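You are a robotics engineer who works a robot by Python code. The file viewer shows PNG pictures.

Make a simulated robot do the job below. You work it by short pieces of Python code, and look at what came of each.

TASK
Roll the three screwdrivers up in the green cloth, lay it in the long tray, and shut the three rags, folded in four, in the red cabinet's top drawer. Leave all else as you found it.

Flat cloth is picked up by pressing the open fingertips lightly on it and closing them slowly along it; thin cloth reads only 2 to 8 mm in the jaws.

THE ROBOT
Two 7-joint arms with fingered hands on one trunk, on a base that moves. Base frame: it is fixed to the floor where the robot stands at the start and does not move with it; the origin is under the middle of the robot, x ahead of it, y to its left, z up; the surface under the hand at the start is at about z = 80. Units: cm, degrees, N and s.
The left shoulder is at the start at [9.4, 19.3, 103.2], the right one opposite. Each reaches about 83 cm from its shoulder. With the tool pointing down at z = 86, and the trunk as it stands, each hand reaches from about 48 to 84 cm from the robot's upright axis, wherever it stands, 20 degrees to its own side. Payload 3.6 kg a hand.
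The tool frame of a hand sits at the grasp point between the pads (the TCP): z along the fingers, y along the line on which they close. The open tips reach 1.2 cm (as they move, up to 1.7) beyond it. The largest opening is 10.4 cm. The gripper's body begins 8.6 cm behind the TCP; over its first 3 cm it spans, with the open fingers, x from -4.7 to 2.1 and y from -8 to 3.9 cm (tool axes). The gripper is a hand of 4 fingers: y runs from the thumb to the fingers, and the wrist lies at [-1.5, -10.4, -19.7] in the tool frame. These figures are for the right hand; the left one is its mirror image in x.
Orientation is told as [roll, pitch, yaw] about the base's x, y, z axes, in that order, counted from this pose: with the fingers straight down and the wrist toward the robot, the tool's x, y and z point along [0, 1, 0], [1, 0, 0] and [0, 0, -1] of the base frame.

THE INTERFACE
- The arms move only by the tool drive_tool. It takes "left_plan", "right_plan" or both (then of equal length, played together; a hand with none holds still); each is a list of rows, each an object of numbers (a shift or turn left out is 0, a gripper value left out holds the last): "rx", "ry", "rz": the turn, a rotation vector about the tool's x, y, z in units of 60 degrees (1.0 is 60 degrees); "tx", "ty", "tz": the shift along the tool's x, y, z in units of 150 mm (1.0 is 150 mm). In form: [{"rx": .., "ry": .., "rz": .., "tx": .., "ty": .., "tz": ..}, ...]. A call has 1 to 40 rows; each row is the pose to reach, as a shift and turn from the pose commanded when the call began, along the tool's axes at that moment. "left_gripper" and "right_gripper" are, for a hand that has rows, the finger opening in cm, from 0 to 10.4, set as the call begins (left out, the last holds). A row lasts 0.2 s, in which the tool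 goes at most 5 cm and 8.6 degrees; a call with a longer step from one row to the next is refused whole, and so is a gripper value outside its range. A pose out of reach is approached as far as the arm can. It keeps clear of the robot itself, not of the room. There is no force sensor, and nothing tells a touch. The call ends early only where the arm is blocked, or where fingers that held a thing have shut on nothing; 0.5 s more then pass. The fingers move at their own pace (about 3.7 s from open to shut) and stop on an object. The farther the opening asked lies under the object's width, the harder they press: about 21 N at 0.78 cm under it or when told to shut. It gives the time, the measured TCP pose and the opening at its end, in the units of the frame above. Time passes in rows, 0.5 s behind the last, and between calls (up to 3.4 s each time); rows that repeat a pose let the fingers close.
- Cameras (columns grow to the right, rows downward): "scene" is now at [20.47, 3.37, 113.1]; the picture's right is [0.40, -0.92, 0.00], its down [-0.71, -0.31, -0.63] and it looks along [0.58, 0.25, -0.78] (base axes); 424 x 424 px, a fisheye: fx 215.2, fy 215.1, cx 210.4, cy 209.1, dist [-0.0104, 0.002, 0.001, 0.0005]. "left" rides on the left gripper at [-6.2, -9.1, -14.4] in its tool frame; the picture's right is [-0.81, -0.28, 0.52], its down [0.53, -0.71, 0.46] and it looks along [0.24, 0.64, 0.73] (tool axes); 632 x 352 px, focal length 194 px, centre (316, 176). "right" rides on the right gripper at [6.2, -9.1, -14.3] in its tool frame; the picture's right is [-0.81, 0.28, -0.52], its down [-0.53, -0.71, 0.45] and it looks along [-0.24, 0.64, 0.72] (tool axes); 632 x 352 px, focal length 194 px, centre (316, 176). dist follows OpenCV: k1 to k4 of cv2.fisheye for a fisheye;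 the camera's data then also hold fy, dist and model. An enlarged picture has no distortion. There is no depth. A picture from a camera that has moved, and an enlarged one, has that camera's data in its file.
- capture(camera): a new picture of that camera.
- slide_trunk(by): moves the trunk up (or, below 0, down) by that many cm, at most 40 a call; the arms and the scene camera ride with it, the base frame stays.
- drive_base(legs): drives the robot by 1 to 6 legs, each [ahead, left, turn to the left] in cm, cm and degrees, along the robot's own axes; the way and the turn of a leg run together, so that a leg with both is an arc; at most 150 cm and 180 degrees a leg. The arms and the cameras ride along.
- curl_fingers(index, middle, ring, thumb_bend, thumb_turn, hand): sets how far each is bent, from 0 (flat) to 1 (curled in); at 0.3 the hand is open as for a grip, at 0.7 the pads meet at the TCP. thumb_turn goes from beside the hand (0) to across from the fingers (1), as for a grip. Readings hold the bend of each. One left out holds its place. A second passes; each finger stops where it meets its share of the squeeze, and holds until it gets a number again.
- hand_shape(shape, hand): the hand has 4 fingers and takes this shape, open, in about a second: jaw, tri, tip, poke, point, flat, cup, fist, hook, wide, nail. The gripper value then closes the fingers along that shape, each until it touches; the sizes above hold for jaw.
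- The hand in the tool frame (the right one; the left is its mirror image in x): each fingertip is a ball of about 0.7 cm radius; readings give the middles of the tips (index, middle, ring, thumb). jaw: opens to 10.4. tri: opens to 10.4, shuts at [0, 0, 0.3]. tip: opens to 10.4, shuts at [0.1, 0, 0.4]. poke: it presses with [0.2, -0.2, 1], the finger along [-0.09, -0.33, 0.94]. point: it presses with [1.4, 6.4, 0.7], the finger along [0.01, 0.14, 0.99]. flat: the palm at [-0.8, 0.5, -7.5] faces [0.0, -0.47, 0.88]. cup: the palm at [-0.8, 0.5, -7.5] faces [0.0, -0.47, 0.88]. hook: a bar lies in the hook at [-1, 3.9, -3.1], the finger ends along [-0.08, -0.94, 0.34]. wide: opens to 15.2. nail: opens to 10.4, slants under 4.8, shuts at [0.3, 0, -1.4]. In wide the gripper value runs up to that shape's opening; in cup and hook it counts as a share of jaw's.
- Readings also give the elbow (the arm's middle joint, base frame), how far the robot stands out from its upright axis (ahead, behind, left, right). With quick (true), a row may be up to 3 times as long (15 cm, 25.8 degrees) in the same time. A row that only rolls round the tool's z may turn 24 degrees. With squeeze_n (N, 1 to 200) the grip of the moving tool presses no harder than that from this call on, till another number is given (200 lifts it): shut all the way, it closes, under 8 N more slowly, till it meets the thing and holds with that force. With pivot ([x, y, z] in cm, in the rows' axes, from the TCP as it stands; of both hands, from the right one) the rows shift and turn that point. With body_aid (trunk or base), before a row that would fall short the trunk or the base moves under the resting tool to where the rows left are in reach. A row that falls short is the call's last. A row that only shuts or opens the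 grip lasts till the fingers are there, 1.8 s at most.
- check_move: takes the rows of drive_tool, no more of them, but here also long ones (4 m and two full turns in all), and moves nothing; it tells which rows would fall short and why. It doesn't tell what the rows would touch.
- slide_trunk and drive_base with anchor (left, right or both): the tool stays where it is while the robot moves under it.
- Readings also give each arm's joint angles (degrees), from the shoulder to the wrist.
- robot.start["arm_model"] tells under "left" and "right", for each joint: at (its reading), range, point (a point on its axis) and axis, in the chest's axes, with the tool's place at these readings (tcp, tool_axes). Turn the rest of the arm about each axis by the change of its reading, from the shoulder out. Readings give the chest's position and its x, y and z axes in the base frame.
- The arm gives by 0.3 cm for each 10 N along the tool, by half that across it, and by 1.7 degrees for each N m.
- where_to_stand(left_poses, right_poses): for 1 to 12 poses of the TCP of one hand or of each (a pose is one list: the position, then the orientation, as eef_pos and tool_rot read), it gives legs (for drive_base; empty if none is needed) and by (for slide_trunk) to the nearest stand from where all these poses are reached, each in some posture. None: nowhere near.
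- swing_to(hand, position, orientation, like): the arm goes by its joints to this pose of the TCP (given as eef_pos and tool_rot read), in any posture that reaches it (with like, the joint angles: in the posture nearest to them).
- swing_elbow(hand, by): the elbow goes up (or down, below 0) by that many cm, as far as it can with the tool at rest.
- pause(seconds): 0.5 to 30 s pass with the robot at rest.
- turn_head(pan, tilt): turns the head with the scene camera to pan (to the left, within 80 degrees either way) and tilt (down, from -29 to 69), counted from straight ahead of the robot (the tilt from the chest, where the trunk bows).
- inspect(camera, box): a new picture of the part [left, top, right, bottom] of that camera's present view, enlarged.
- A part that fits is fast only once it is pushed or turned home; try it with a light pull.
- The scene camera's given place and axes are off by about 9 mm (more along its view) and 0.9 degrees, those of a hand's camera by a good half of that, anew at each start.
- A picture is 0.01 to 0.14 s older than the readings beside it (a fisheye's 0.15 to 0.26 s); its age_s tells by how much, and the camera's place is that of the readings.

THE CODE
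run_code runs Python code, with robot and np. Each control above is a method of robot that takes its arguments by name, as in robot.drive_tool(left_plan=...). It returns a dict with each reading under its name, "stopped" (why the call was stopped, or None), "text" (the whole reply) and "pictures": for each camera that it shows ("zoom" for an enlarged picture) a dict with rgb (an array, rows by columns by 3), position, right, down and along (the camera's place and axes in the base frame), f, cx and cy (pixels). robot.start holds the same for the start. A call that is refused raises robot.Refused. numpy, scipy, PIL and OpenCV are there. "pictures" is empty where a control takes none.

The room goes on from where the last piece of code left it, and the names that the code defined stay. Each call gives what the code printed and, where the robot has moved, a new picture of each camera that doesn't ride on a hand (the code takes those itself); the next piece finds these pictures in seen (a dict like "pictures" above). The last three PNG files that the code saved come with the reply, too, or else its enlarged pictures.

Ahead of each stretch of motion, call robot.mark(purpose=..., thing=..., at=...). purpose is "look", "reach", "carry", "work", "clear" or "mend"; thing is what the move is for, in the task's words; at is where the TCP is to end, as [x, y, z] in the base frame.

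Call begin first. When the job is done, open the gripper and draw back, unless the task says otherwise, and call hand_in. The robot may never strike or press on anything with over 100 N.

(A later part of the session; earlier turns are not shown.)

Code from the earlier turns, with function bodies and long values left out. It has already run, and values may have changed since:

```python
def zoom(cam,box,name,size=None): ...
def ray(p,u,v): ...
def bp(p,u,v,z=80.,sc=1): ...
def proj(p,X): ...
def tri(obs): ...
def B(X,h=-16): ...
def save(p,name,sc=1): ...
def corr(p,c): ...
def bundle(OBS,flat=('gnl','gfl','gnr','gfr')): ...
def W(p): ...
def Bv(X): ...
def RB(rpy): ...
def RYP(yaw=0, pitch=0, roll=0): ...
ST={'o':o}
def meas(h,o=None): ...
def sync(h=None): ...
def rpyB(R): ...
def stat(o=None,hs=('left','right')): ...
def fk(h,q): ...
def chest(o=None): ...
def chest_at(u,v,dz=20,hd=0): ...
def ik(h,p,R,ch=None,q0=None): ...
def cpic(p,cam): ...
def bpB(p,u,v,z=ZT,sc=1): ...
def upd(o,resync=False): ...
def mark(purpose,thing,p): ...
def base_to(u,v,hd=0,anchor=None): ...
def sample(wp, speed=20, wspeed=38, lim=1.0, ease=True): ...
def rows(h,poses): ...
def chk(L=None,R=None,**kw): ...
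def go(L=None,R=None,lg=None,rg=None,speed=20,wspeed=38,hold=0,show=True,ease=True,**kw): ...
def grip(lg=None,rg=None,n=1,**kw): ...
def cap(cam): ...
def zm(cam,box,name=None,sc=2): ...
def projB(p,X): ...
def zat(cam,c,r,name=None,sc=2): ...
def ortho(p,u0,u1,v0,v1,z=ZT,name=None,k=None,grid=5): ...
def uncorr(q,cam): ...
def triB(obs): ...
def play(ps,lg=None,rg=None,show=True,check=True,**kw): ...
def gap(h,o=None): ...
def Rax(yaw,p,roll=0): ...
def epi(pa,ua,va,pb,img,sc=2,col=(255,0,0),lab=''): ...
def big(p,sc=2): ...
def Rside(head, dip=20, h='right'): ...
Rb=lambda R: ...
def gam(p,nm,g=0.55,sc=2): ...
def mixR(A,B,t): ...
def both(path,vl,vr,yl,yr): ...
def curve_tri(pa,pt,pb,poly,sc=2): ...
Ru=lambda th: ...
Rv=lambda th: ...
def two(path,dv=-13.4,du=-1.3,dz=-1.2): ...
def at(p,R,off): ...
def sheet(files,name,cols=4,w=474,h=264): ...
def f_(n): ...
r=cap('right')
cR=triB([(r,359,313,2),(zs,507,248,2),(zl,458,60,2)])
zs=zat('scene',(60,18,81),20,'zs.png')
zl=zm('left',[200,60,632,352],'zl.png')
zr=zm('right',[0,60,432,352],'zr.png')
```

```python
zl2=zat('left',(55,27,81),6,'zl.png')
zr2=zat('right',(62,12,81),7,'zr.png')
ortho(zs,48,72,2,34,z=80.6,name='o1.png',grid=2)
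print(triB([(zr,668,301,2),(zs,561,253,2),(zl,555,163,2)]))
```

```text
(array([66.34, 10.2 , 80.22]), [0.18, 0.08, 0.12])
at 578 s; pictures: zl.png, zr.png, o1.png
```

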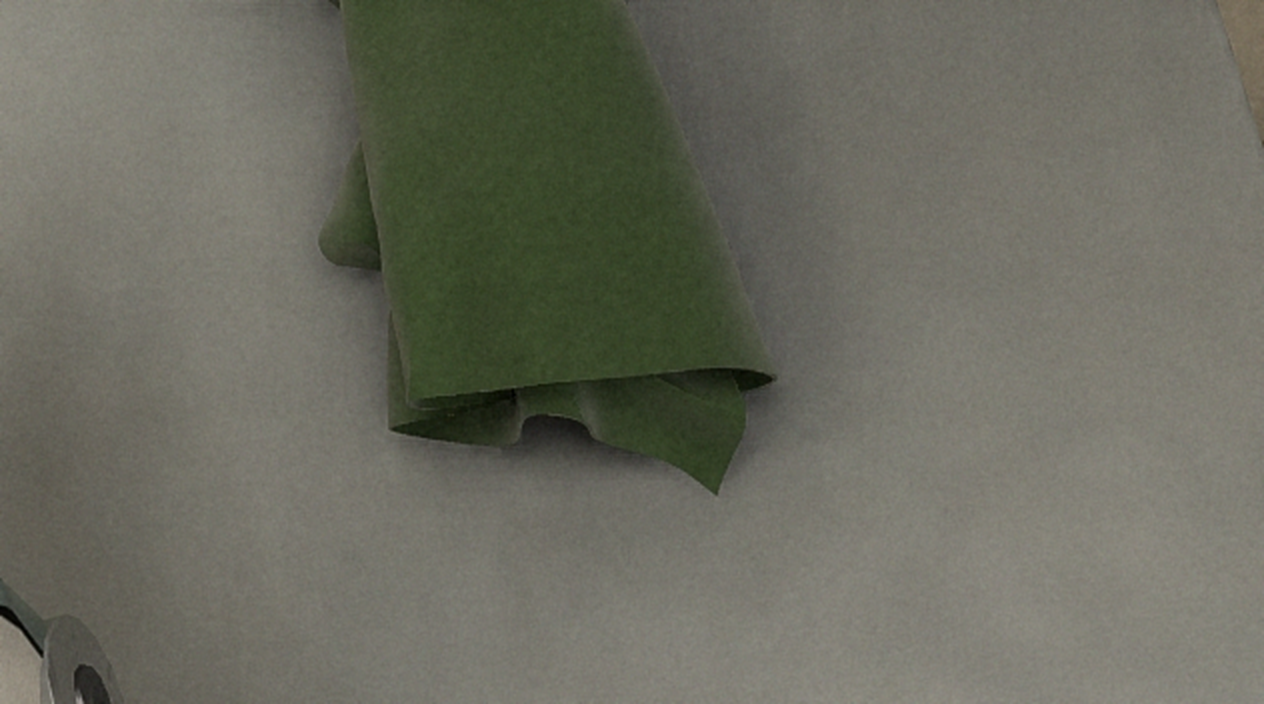

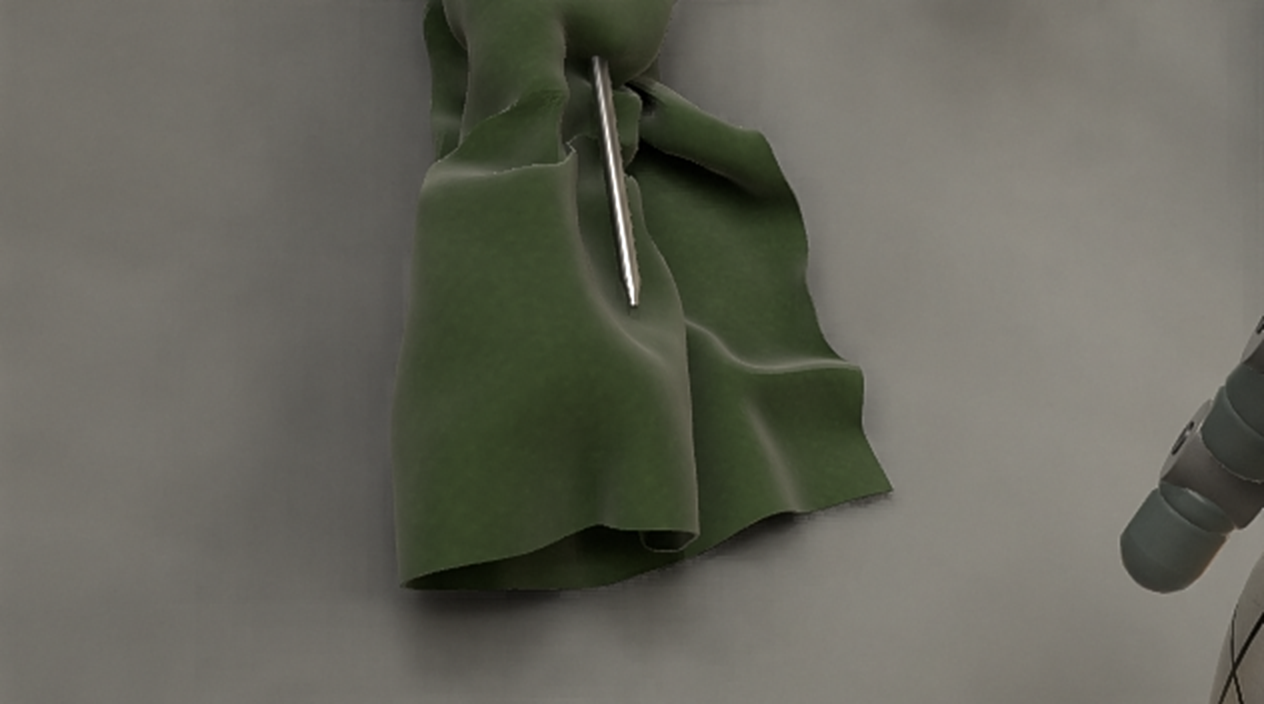

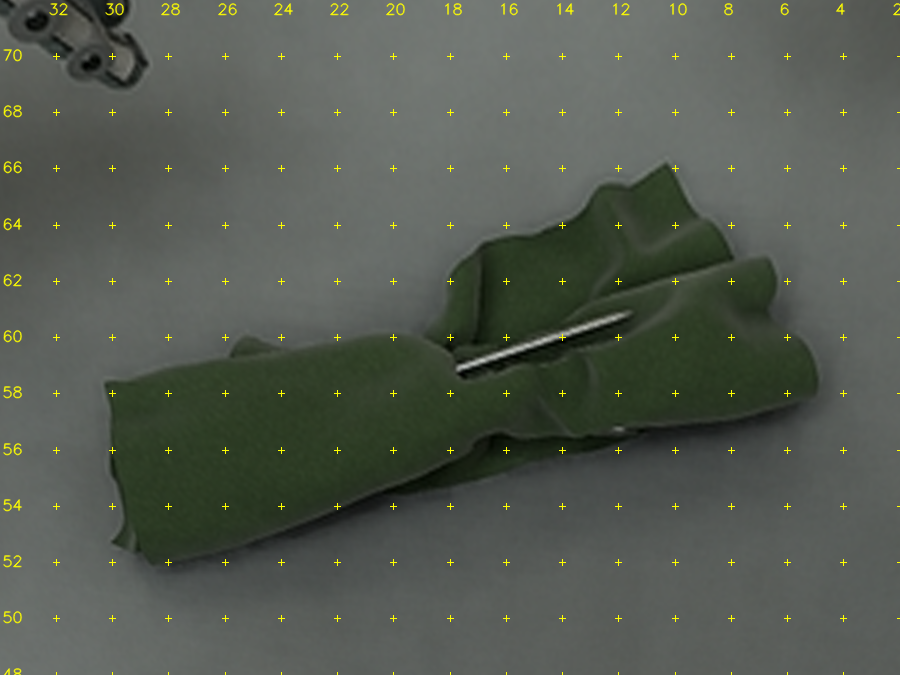

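```python
print(ST['o'].keys() if isinstance(ST['o'],dict) else '')
mark('mend','green cloth',(63.9,12.1,80.9))
upd(robot.hand_shape(shape='tri',hand='right'))
go(R=[((65,8,88),RYP(88),10),((63.9,12.1,84),RYP(96),7),((63.9,12.1,81.8),RYP(96),4)],rg=3.0,hold=2)
zr2=zat('right',(63.9,12,81),7,'zr.png')
zl2=zat('left',(63.9,12,81),7,'zl.png')
```

```text
dict_keys(['stopped', 'text', 'clock', 'left_eef_pos', 'left_tool_rot', 'left_opening', 'left_shape', 'left_bend', 'left_fingertips', 'left_joint angles', 'left_elbow', 'right_eef_pos', 'right_tool_rot', 'right_opening', 'right_shape', 'right_bend', 'right_fingertips', 'right_joint angles', 'right_elbow', 'trunk travel left (down, up)', 'robot x, y, heading', 'stands out', 'chest position', 'chest axes', 'head pan, tilt', 'pictures'])
right uvz [63.88 12.17 81.81] rpy [ 0.1  0.2 96. ] open 3.19 q [80.7, 34.1, -86.1, 92.1, 90.9, -49.9, -48.9] elb [ 50. -21. 109.] err [-0.02  0.07  0.01]
base [21.63 13.78] -0.3 t 582.8 stopped None
at 584 s; pictures: scene, zr.png, zl.png
```

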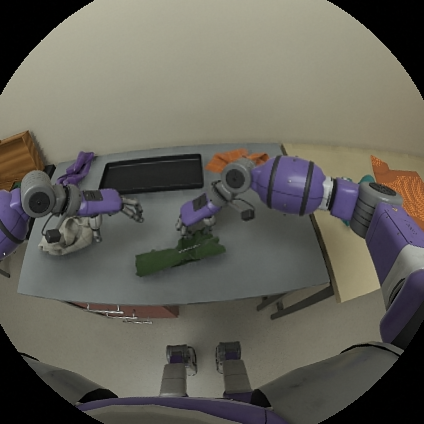

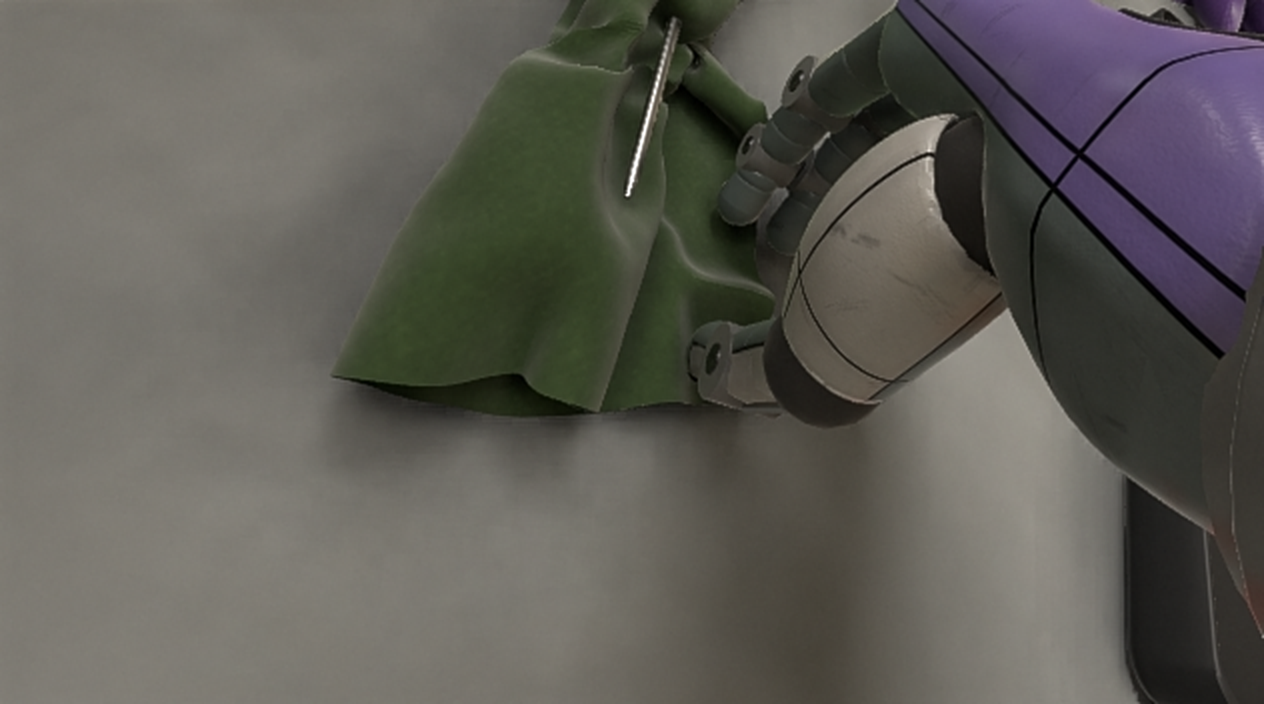

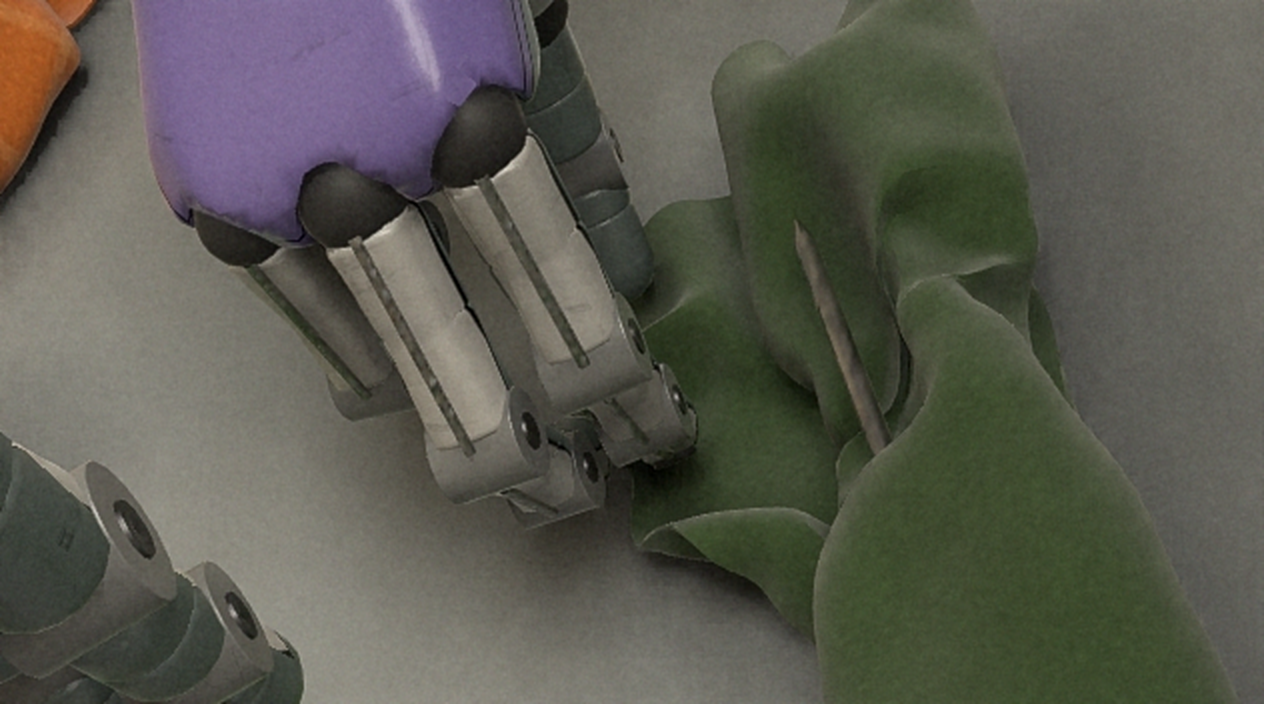

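```python
go(R=[((63.9,12.1,80.95),RYP(96),3)],show=False)
grip(rg=0,squeeze_n=20)
print(gap('right'))
go(R=[((65,11,86),RYP(90),8),((67,8,93),RYP(75),10)])
print(gap('right'))
zl=zm('left',[200,0,632,292],'zl.png')
zs=zat('scene',(60,16,84),20,'zs.png')
```

```text
right uvz [63.89 12.22 81.09] rpy [ 0.1  0.2 96. ] open 1.36 q [79.8, 33.6, -86.1, 91.0, 90.8, -49.4, -49.8] elb [ 50. -21. 109.] err [-0.01  0.12  0.14]
base [21.63 13.78] -0.3 t 588.1 stopped None
[1.07 0.85]
right uvz [67.    8.1  93.01] rpy [ 0.   0.1 75.1] open 0.32 q [89.8, 45.5, -81.0, 106.7, 84.6, -52.3, -18.9] elb [ 49. -26. 115.] err [0.   0.1  0.01]
base [21.63 13.78] -0.3 t 590.6 stopped None
[0.87 0.45]
at 592 s; pictures: scene, zl.png, zs.png
```

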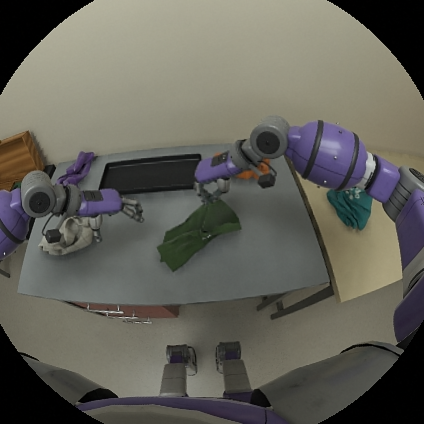

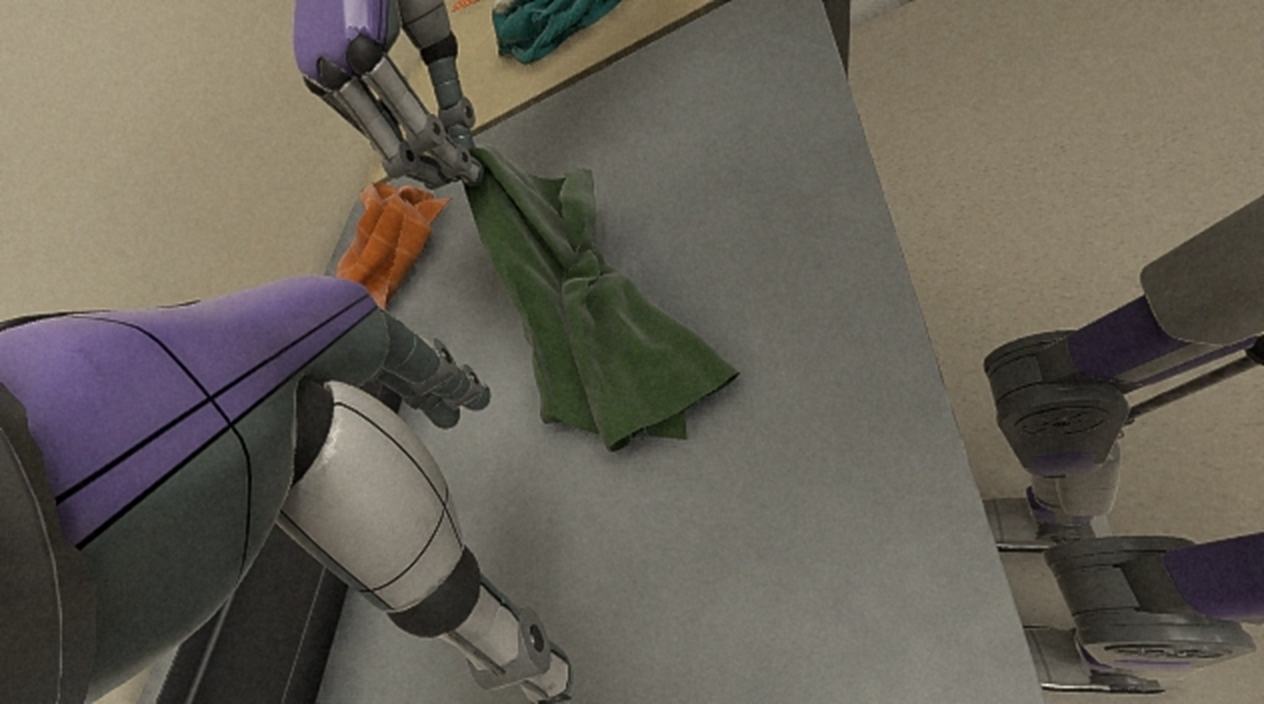

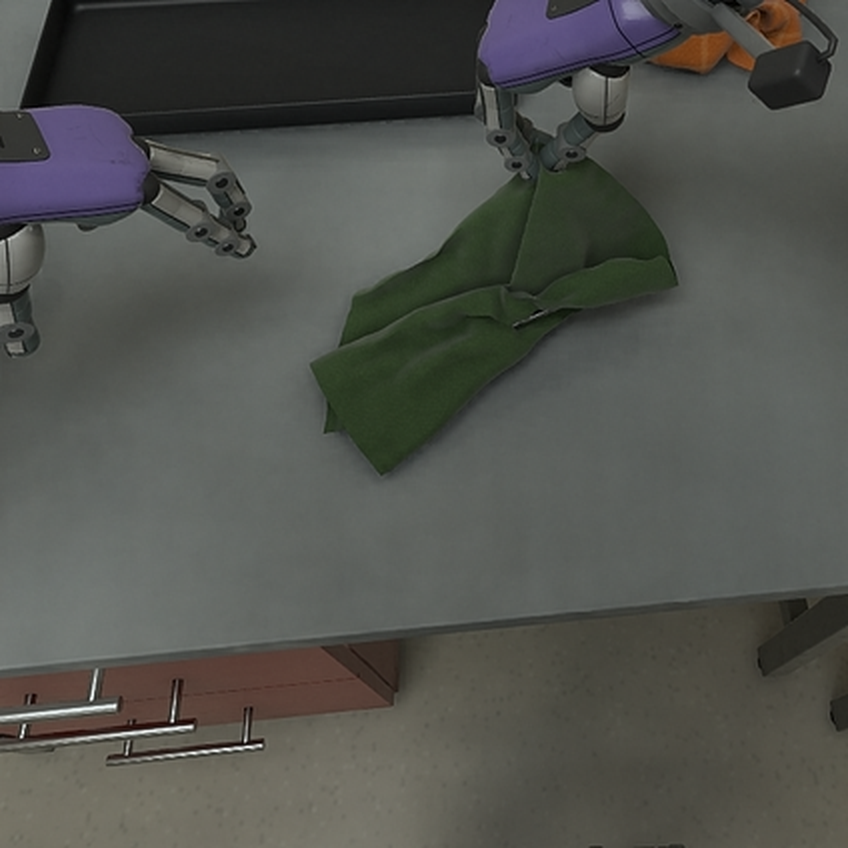

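```python
go(R=[((66,10,98),RYP(65,-8),9),((64,12,104),RYP(55,-18),9)])
print(gap('right'))
zl=zm('left',[200,0,632,292],'zl.png')
zs=zat('scene',(60,16,88),20,'zs.png')
zr=zm('right',[0,60,432,352],'zr.png')
```

```text
right uvz [ 63.97  12.07 104.  ] rpy [ -0.2 -17.9  55.3] open 0.32 q [88.8, 53.0, -71.9, 132.2, 56.1, -48.0, 28.2] elb [ 46. -29. 116.] err [-0.03  0.07  0.  ]
base [21.63 13.78] -0.3 t 596.1 stopped None
[0.87 0.45]
at 598 s; pictures: scene, zl.png, zs.png, zr.png
```

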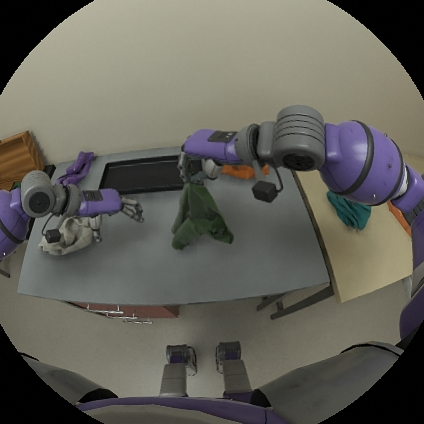

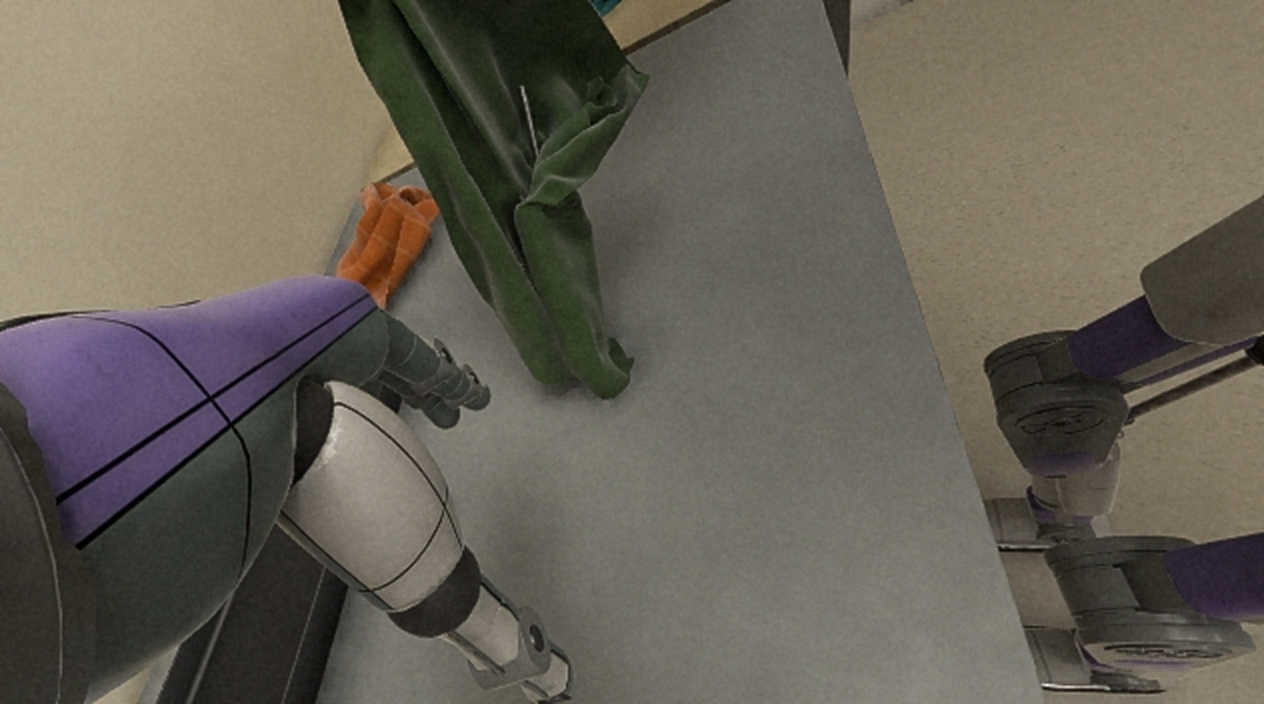

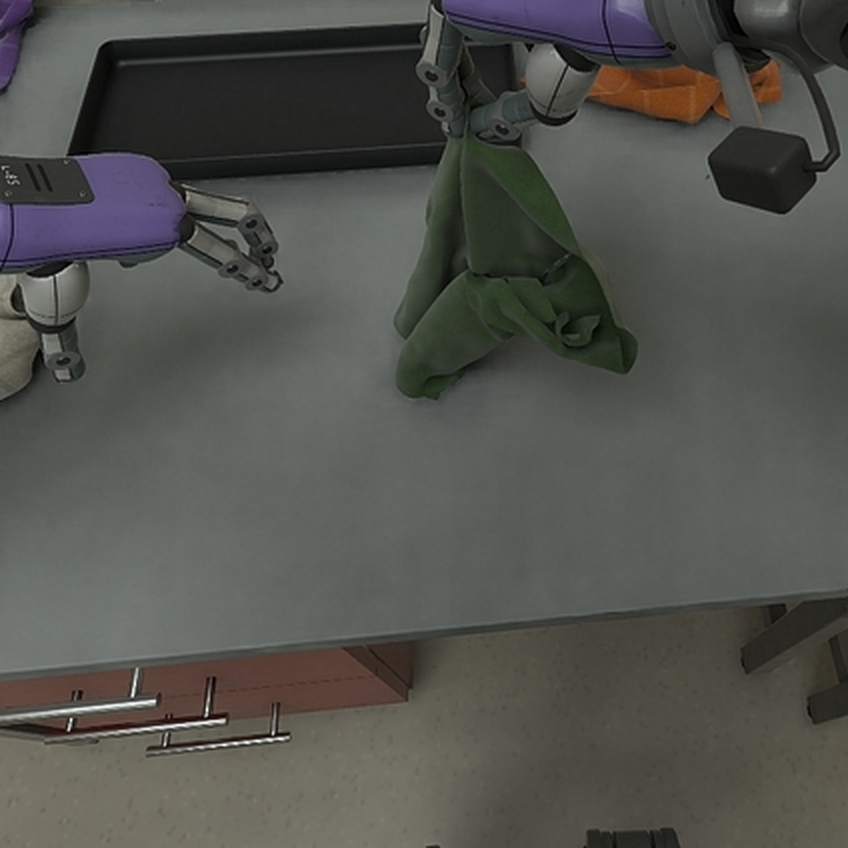

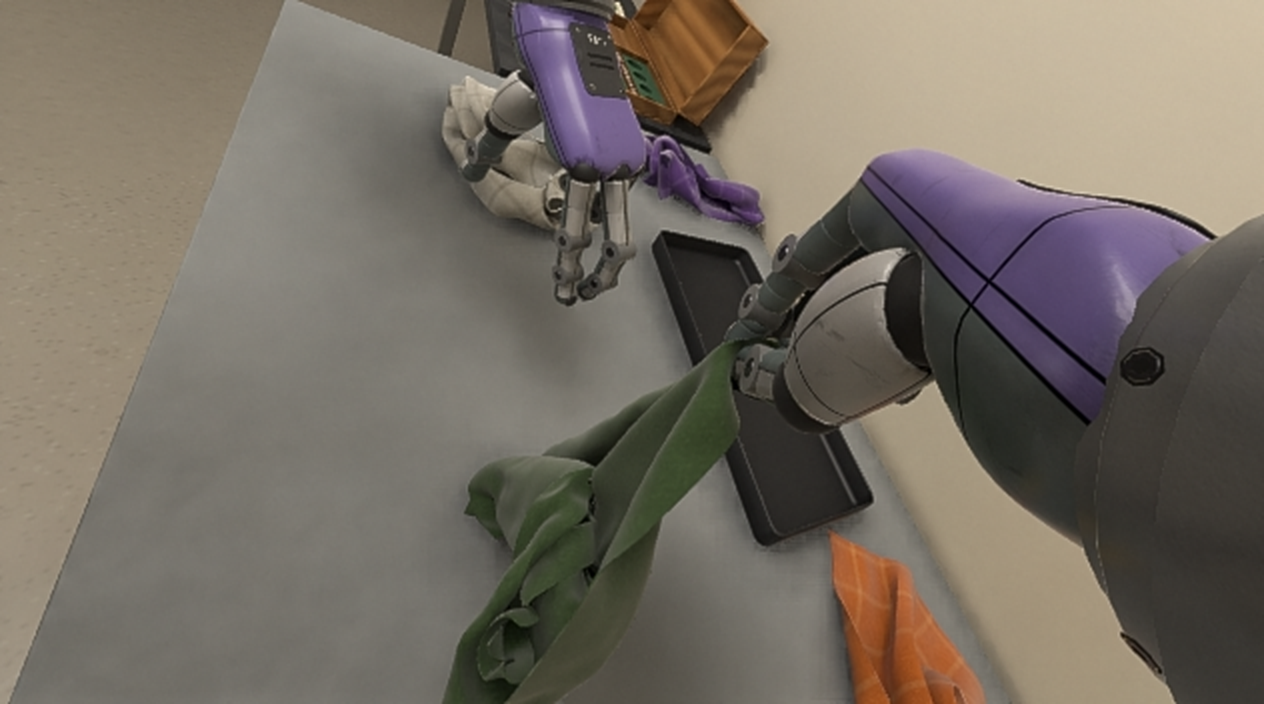

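```python
go(R=[((63,14,109),RYP(52,-24),7)])
print(gap('right'))
zl=zm('left',[250,0,600,250],'zl.png')
zs=zat('scene',(60,16,90),18,'zs.png')
```

```text
right uvz [ 62.96  14.15 109.06] rpy [ -0.1 -24.   52.1] open 0.29 q [89.7, 50.7, -66.5, 138.1, 49.8, -53.0, 39.6] elb [ 47. -28. 116.] err [-0.04  0.15  0.06]
base [21.63 13.78] -0.3 t 601.3 stopped None
[0.87 0.45]
at 603 s; pictures: scene, zl.png, zs.png
```

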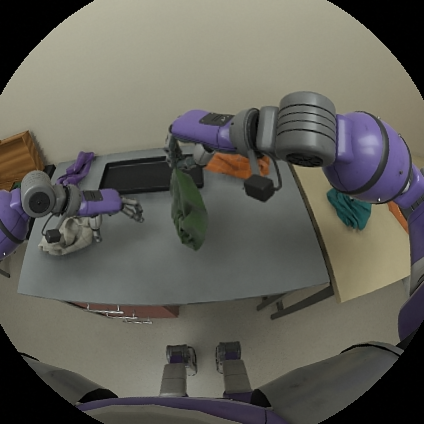

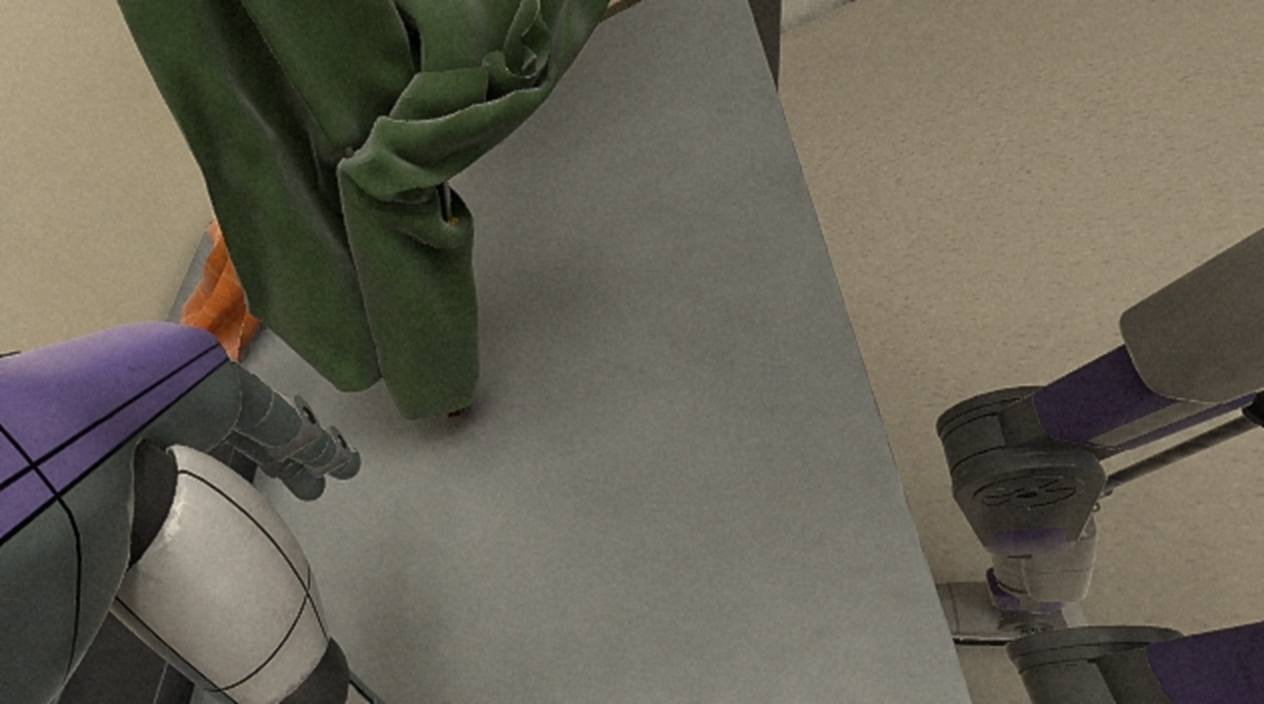

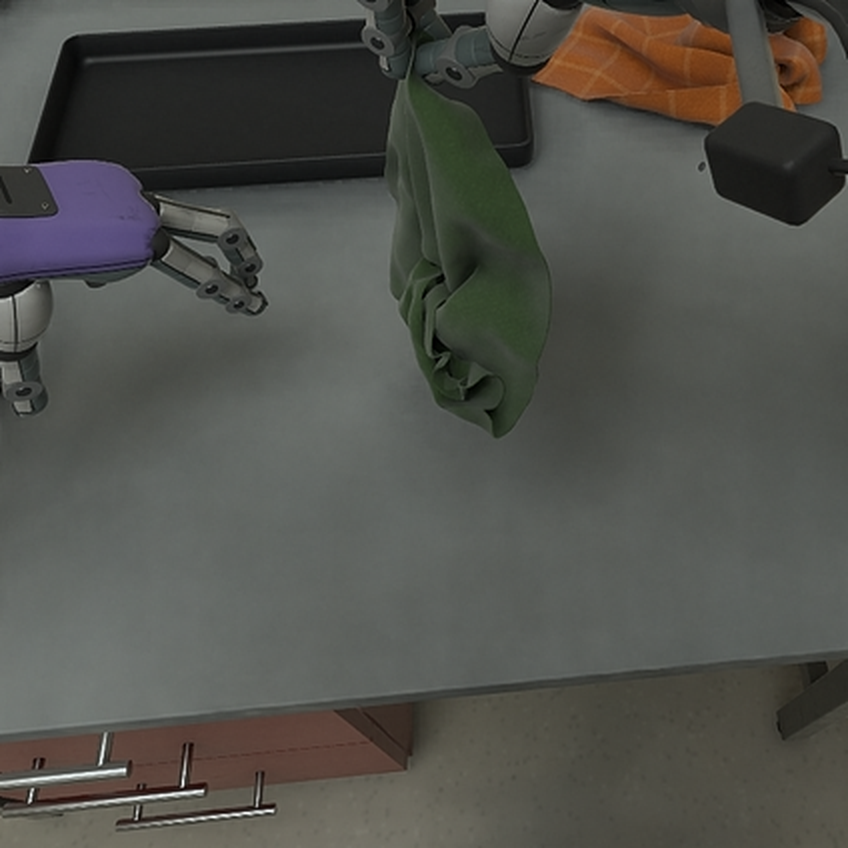

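```python
go(R=[((63,13.5,114),RYP(50,-28),7)])
print(gap('right'))
zl=zm('left',[250,0,600,250],'zl.png')
zs=zat('scene',(60,16,94),18,'zs.png')
```

```text
right uvz [ 62.99  13.59 114.05] rpy [ -0.2 -28.   50.1] open 0.29 q [93.4, 51.9, -61.4, 140.1, 53.0, -54.9, 42.7] elb [ 47. -29. 118.] err [-0.01  0.09  0.05]
base [21.63 13.78] -0.3 t 606.1 stopped None
[0.87 0.45]
at 607 s; pictures: scene, zl.png, zs.png
```

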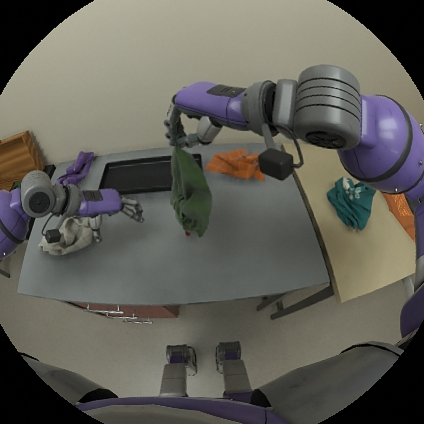

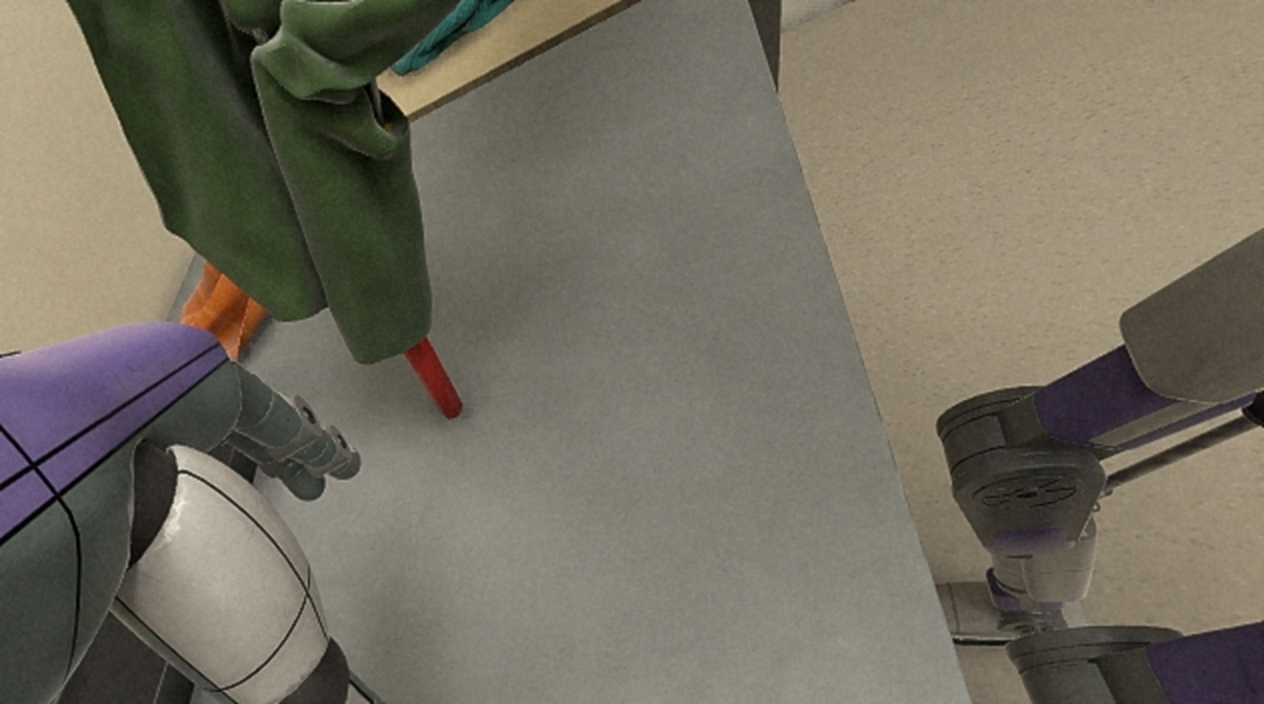

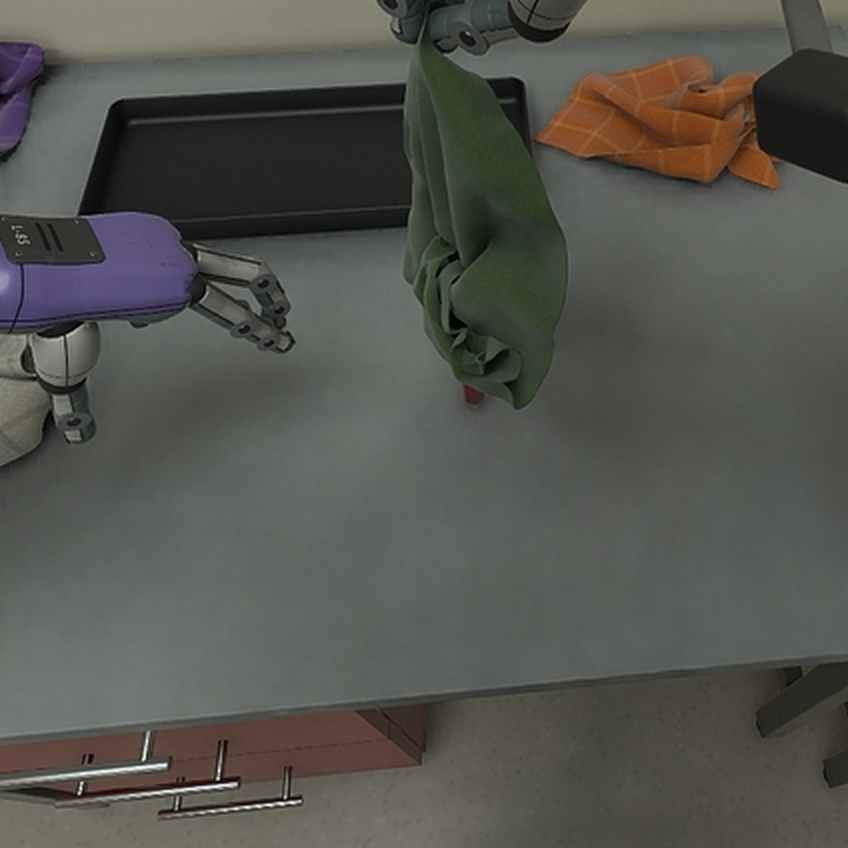

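```python
mark('mend','red screwdriver',(68,33,109))
print(bpB(zl,452,412,80.3,2) if False else '')
Rw=[((64.5,19,112.5),RYP(52,-28),9),((66,25,110.3),RYP(55,-28),9),((68,33,109.5),RYP(58,-28),9)]
Lw=[((59,39,94),RYP(-58)),((57,47,96),RYP(-55)),((56,53,97),RYP(-55))]
go(L=Lw,R=Rw)
print(gap('right'))
zl=zm('left',[250,0,600,250],'zl.png')
zs=zat('scene',(63,24,90),20,'zs.png')
```

```text
left uvz [56.02 53.14 96.98] rpy [ -0.1   0.  -55.1] open 9.63 q [60.1, 104.4, -60.7, 110.6, 131.3, -45.2, -68.4] elb [ 25.  64. 128.] err [ 0.02  0.14 -0.02]
right uvz [ 67.98  33.05 109.45] rpy [  0.3 -28.1  57.7] open 0.29 q [93.4, 15.2, -73.0, 109.3, 39.7, -51.5, 39.6] elb [ 56. -11. 114.] err [-0.02  0.05 -0.05]
base [21.63 13.78] -0.3 t 611.3 stopped None
[0.87 0.45]
at 613 s; pictures: scene, zl.png, zs.png
```

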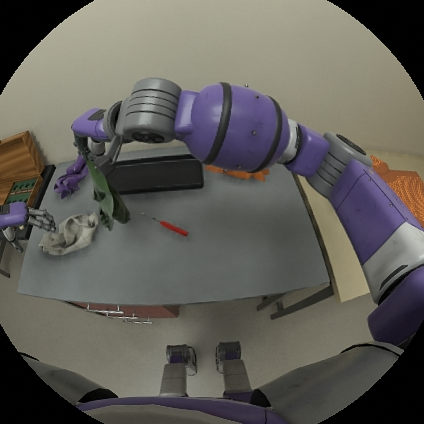

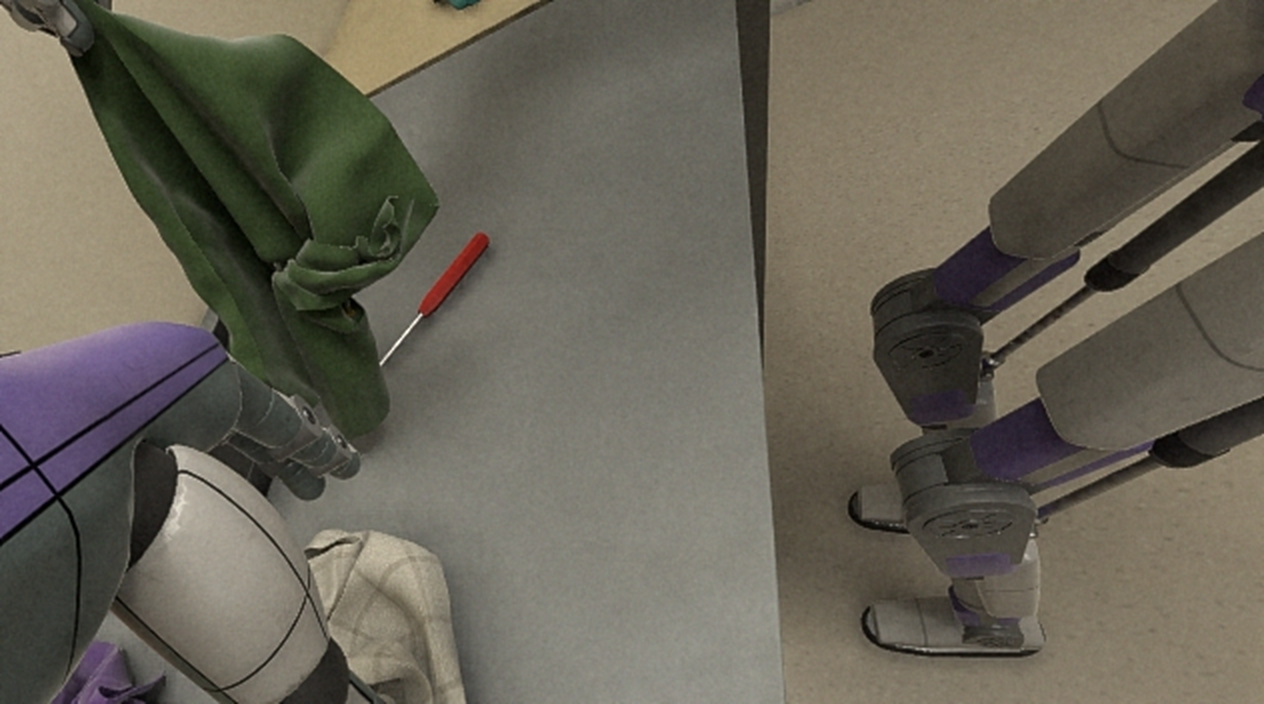

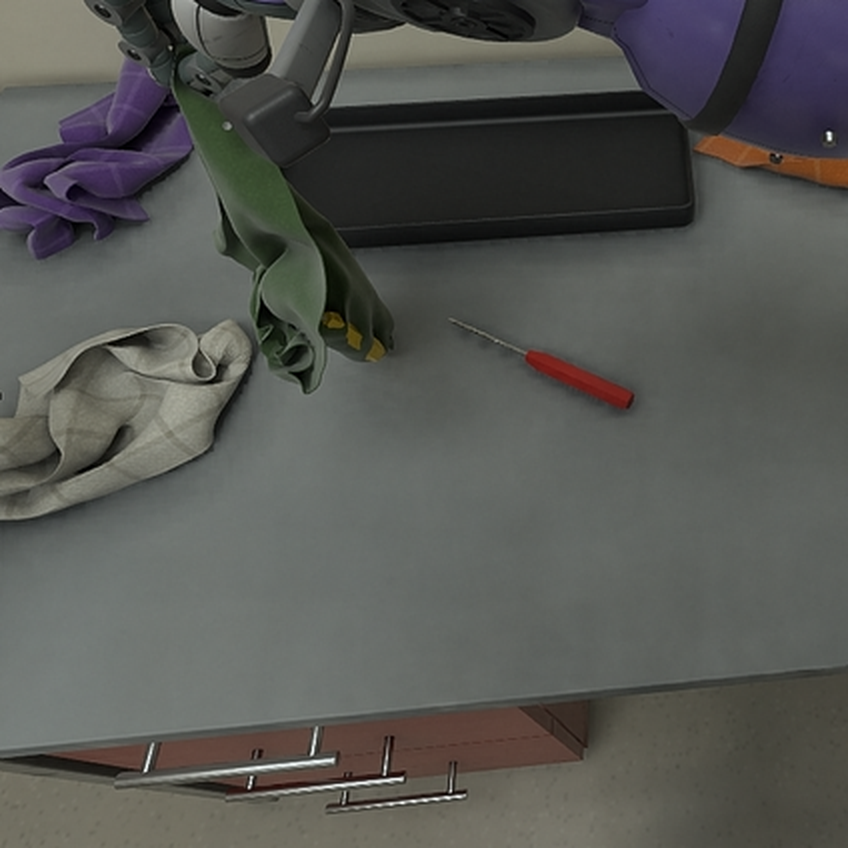

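```python
zs2=zat('scene',(67,33,86),7,'zs.png')
zl2=zat('left',(67,33,89),9,'zl.png')
r=cap('right'); save(r,'r.png',2)
```

```text
at 618 s; pictures: zs.png, zl.png, r.png
```

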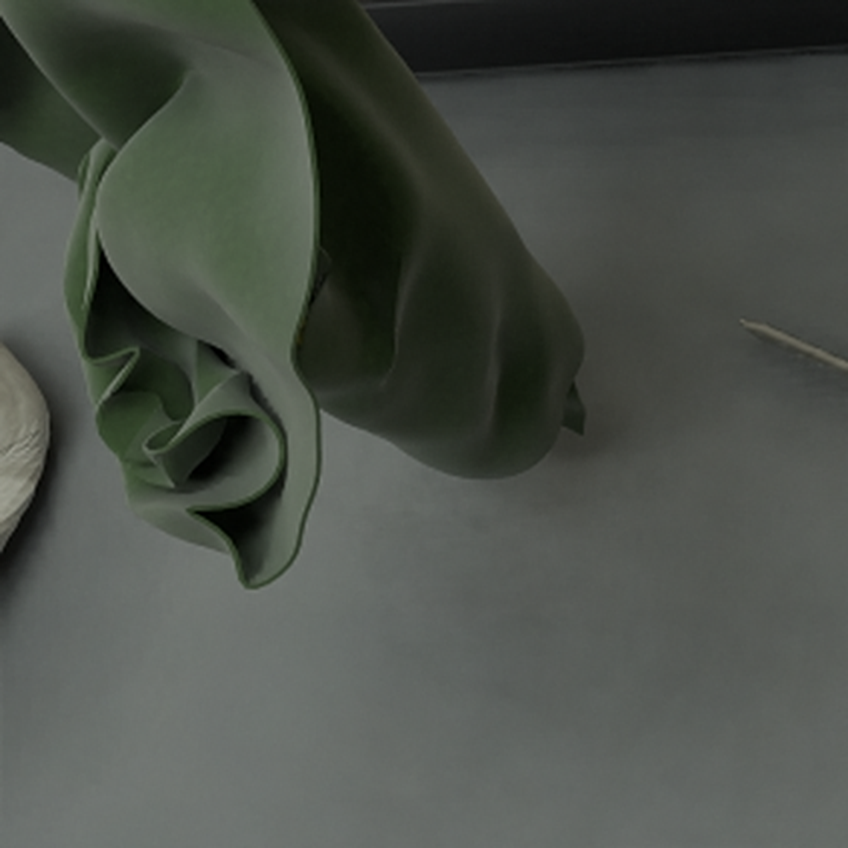

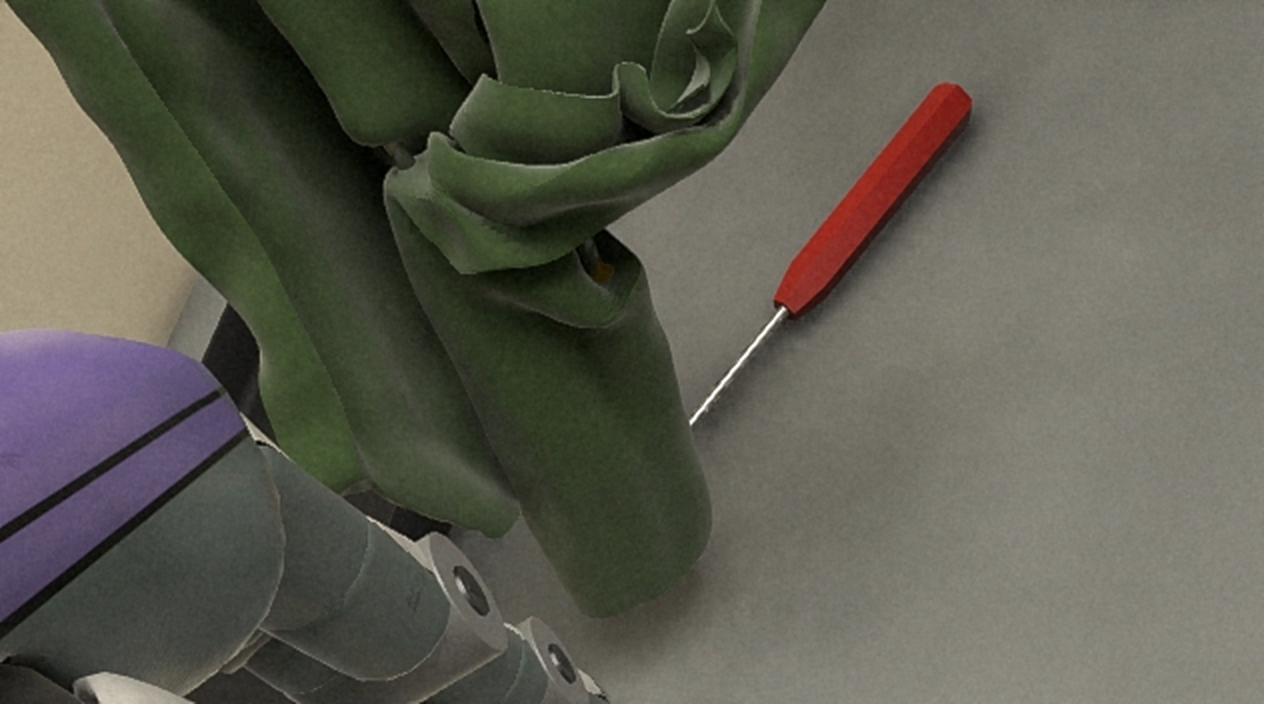

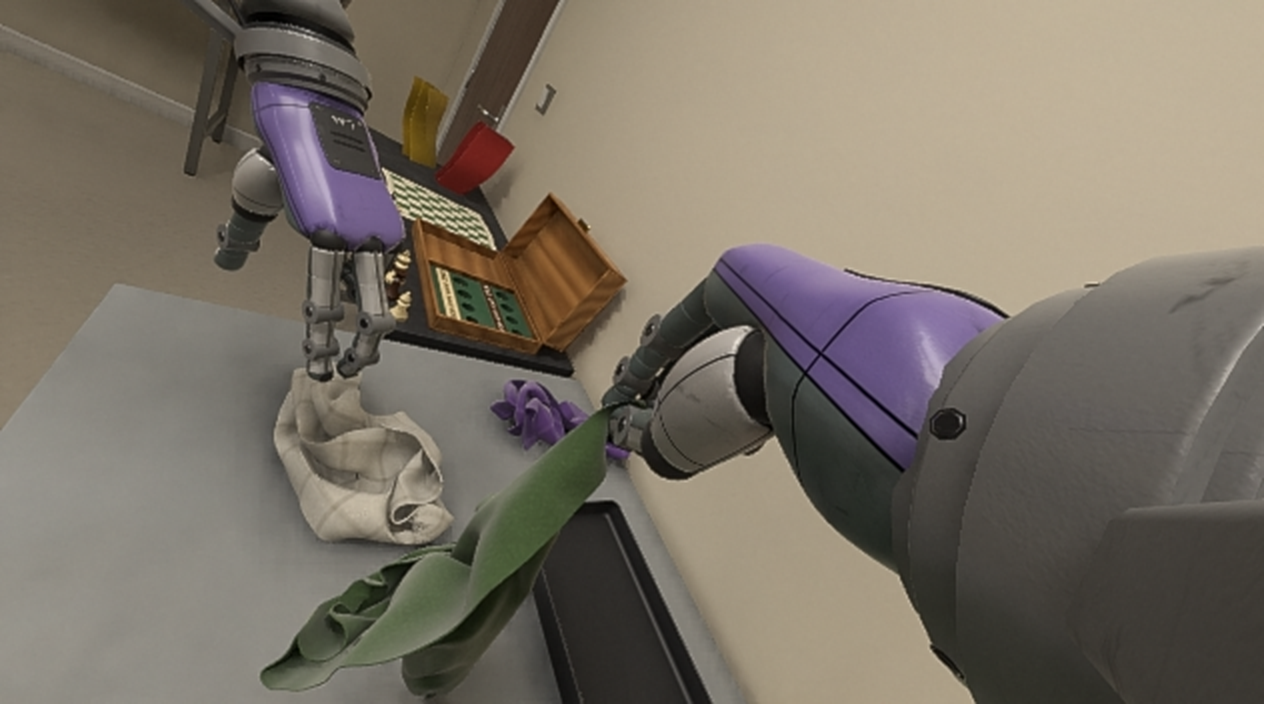

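```python
mark('mend','green cloth',(74,-6,86))
Rw=[((73,30,109.5),RYP(55,-26),12),((74.5,21,106),RYP(55,-22),12),((74.5,11,99),RYP(55,-15),12),((74.5,2,91),RYP(55,-8),12),((74.5,-6,86),RYP(55,-4),10)]
Lw=[((57,52,97),RYP(-55)),((60,48,96),RYP(-55)),((64,42,94),RYP(-52)),((68,37,92),RYP(-50)),((71,32,90),RYP(-45))]
go(L=Lw,R=Rw,lg=3.0)
print(gap('right'))
zl=zm('left',[250,30,600,280],'zl.png')
zs=zat('scene',(72,15,81),20,'zs.png')
```

```text
left uvz [70.92 32.08 89.99] rpy [ -0.2   0.2 -45.2] open 3.1 q [68.1, 57.6, -58.4, 105.8, 69.6, -52.5, -3.8] elb [ 42.  58. 111.] err [-0.08  0.08 -0.01]
right uvz [74.49 -5.95 86.  ] rpy [ 0.1 -4.1 55.1] open 0.29 q [81.0, 54.7, -78.9, 87.9, 95.8, -38.3, -35.0] elb [ 44. -29. 113.] err [-0.01  0.05  0.  ]
base [21.63 13.78] -0.3 t 623.1 stopped None
[0.87 0.45]
at 623 s; pictures: scene, zl.png, zs.png
```

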